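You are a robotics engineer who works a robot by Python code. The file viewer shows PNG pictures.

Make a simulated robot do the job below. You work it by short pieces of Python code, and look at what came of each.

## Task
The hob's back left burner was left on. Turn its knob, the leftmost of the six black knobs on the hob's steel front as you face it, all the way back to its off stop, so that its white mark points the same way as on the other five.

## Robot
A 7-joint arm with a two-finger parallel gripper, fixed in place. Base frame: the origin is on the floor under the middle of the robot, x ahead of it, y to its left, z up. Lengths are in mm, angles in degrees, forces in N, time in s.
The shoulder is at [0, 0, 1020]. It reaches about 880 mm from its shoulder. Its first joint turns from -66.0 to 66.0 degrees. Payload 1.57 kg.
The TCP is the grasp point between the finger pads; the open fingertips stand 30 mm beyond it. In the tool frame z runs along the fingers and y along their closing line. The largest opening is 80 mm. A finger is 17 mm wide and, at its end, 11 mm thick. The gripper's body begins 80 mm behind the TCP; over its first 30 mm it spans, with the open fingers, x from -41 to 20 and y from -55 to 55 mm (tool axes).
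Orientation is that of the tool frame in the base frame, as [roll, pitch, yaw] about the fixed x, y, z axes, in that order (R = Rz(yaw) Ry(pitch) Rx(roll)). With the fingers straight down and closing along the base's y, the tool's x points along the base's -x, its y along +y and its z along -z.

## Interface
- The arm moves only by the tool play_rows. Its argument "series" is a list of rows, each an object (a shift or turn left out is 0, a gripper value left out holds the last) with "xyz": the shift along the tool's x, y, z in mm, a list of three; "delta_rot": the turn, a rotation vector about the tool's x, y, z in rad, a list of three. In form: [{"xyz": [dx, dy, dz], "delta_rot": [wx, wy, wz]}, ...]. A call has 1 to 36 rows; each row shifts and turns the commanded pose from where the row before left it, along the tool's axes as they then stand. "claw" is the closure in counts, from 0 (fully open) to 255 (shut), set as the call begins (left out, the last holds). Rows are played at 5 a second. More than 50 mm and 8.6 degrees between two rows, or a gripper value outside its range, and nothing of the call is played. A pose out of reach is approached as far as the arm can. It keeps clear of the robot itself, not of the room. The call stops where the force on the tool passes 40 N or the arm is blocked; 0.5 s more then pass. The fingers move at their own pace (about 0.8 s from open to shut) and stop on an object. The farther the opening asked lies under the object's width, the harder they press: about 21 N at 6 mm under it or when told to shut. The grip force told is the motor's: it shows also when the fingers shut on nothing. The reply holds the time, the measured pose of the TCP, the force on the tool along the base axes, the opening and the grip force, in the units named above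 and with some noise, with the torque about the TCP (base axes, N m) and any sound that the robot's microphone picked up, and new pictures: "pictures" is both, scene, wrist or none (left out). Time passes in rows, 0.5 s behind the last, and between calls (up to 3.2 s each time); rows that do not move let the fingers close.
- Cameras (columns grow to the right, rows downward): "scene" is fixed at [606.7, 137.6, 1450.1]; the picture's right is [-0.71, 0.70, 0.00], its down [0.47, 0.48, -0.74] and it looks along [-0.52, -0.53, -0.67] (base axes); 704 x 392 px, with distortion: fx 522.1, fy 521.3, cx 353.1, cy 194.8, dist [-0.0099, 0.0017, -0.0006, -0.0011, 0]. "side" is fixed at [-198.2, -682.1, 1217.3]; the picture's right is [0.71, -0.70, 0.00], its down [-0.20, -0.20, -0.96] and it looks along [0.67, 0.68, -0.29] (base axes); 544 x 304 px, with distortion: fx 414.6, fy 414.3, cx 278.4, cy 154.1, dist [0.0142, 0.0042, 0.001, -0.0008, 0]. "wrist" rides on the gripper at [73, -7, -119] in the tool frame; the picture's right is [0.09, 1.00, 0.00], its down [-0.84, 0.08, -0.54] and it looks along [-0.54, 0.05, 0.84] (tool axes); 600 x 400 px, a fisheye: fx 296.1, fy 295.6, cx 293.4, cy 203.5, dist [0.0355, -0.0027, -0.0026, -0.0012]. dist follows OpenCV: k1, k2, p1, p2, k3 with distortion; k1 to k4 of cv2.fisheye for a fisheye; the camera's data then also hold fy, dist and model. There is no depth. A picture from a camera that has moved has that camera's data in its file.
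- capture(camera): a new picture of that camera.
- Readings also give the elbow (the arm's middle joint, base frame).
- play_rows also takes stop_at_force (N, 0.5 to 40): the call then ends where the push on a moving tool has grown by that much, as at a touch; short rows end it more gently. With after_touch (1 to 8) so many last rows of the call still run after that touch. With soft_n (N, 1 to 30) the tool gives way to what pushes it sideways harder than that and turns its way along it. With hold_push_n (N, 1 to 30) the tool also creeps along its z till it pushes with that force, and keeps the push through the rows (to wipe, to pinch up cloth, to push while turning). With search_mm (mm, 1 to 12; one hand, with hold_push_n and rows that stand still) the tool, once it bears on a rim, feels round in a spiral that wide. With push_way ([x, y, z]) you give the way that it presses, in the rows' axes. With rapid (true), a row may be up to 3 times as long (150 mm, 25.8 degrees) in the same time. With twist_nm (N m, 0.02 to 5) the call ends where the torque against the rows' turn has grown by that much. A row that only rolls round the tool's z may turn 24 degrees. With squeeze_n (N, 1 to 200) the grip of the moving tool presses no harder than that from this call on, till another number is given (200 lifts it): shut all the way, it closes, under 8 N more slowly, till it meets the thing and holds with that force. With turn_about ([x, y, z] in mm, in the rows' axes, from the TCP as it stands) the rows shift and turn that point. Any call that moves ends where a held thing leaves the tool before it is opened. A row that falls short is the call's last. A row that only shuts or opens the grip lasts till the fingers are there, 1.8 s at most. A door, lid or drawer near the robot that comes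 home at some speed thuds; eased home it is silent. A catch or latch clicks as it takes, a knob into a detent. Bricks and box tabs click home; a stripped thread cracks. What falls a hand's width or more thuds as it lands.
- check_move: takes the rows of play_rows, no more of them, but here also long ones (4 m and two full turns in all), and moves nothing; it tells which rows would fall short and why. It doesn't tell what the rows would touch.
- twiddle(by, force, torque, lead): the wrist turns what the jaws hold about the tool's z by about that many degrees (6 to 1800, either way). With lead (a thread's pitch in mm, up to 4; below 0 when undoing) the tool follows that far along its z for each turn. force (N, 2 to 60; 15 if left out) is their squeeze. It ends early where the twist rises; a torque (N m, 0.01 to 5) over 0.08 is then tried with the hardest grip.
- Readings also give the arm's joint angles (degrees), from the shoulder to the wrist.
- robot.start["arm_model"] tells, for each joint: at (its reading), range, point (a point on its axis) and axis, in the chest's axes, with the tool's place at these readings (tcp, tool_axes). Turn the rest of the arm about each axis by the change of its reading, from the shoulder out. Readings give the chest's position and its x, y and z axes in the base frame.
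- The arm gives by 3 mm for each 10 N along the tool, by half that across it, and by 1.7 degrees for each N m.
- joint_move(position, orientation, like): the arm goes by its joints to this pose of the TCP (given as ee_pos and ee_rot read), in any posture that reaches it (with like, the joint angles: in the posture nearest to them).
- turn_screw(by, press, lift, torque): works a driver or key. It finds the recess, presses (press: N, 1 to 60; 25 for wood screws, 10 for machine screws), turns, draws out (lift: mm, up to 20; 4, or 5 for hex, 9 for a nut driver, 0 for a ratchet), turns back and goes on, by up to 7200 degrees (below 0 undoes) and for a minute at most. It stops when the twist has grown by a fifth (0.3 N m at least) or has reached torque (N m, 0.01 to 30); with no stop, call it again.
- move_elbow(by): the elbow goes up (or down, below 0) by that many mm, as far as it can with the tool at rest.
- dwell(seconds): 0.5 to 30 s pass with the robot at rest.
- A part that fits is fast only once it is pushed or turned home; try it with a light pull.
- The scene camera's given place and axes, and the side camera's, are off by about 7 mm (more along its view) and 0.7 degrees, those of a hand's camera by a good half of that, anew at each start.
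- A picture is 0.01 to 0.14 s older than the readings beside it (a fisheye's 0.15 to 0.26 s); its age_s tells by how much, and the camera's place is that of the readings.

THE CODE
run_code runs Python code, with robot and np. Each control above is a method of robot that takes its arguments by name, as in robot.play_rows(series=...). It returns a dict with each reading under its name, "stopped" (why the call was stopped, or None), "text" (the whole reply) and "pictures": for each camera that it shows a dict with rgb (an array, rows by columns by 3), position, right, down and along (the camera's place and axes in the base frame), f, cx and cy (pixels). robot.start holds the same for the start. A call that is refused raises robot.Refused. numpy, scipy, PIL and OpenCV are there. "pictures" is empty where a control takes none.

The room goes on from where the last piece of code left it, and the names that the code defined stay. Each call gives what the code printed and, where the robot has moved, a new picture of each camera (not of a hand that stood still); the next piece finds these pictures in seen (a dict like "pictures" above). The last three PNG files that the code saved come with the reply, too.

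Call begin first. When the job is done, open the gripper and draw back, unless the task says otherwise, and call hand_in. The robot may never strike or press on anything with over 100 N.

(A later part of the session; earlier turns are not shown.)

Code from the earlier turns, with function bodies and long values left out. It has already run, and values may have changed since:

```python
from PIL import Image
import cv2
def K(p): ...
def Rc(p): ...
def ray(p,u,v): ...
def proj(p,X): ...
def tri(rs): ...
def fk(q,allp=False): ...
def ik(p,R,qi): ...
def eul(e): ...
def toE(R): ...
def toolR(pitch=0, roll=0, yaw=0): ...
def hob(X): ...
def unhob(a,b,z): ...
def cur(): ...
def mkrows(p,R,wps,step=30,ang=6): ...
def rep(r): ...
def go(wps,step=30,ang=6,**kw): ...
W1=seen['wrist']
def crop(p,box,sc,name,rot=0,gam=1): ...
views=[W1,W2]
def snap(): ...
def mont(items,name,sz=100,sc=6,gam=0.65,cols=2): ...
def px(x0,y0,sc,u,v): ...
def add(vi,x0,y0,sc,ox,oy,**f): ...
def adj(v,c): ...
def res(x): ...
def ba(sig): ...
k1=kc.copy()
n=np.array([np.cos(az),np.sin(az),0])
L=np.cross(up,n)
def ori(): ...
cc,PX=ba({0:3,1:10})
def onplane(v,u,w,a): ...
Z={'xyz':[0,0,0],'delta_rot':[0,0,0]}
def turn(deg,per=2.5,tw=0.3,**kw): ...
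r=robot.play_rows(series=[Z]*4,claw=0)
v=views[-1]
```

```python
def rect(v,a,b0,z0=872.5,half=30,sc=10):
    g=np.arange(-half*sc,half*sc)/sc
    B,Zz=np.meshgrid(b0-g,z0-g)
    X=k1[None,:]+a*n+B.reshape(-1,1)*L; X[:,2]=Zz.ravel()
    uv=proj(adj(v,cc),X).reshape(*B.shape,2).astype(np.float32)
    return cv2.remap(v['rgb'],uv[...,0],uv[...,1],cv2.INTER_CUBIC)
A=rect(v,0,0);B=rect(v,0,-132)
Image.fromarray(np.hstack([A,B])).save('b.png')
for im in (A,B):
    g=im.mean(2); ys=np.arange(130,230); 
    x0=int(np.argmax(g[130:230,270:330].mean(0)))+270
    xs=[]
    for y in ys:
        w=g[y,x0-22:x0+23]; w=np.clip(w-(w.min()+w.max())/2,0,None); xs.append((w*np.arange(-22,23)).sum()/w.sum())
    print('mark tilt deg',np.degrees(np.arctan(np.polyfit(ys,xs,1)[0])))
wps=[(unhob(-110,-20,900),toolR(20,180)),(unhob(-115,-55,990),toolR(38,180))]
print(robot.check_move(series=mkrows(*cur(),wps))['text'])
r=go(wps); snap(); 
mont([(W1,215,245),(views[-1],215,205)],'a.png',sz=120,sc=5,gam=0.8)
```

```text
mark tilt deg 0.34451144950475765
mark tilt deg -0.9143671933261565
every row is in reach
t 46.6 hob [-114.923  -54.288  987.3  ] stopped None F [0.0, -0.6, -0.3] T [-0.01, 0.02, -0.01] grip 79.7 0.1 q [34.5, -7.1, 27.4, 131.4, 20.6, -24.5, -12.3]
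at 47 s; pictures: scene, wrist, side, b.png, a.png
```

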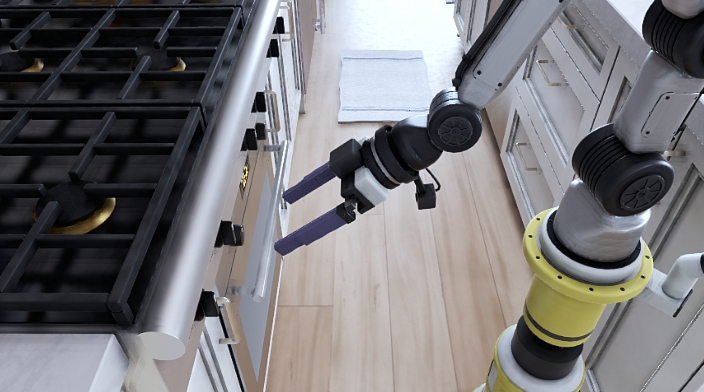

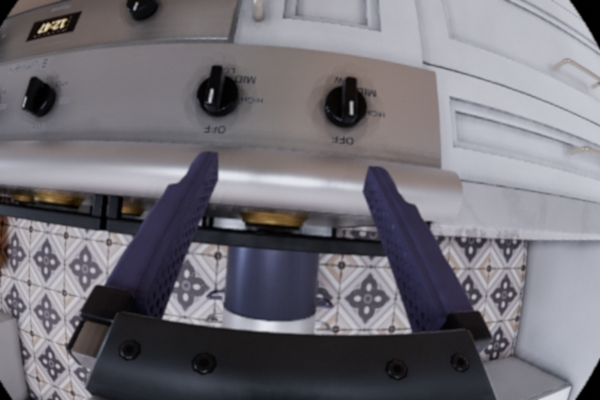

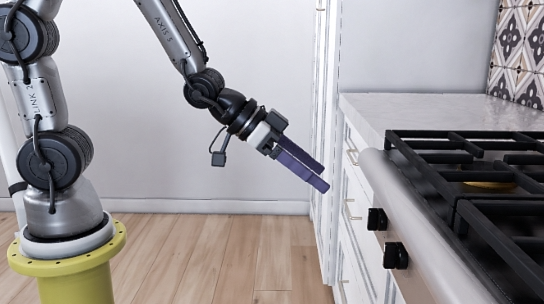

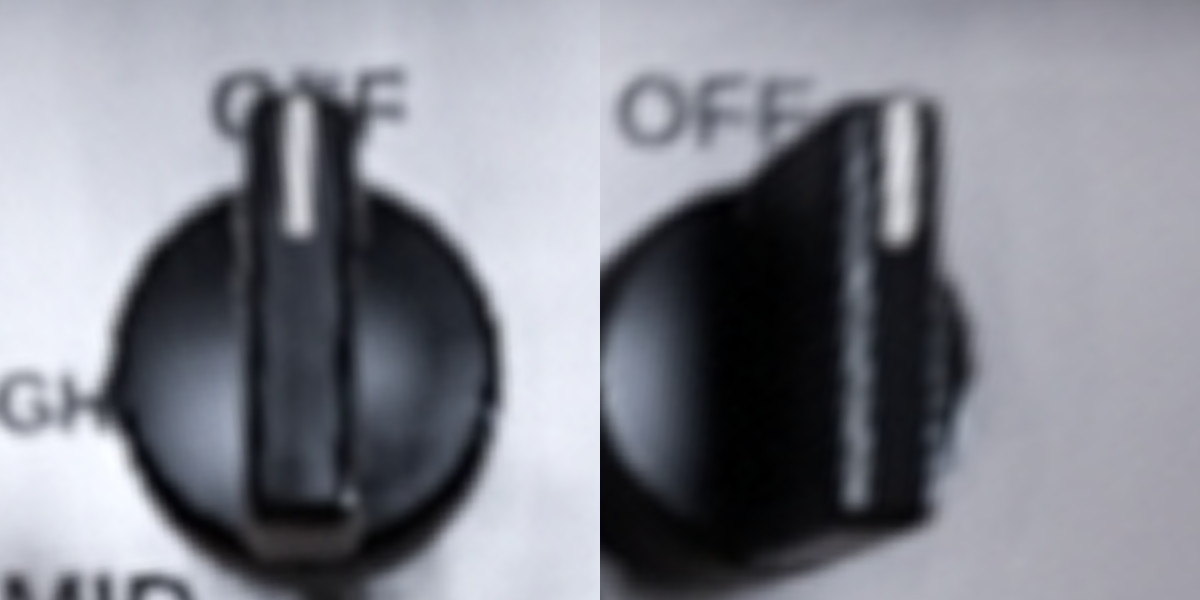

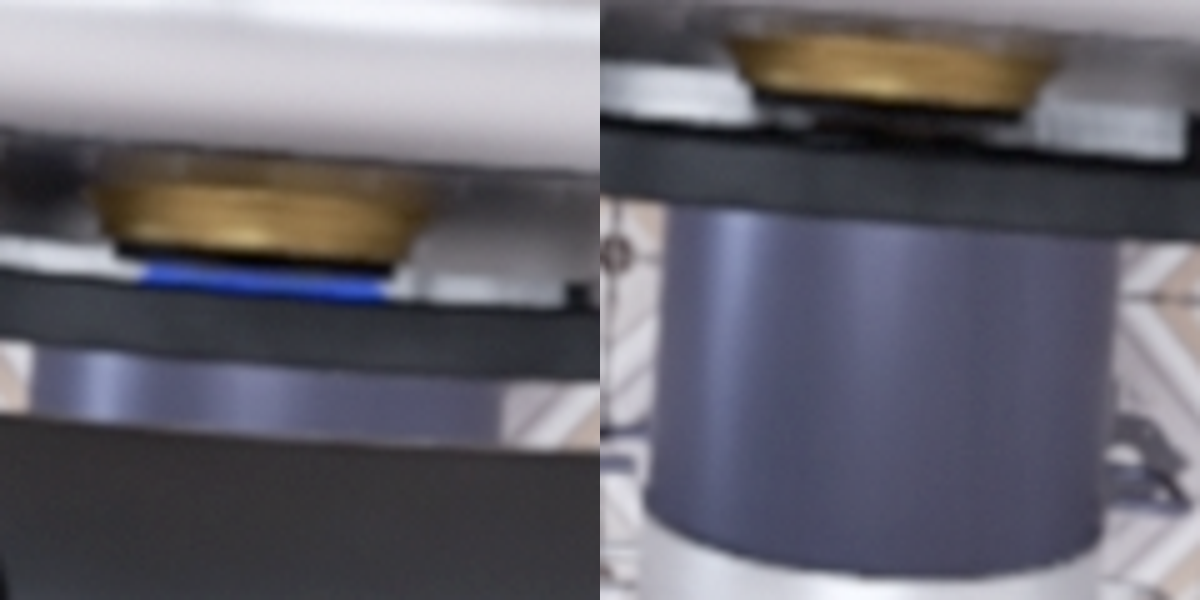

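Request:
hand_in()

```text
Handed in.
```

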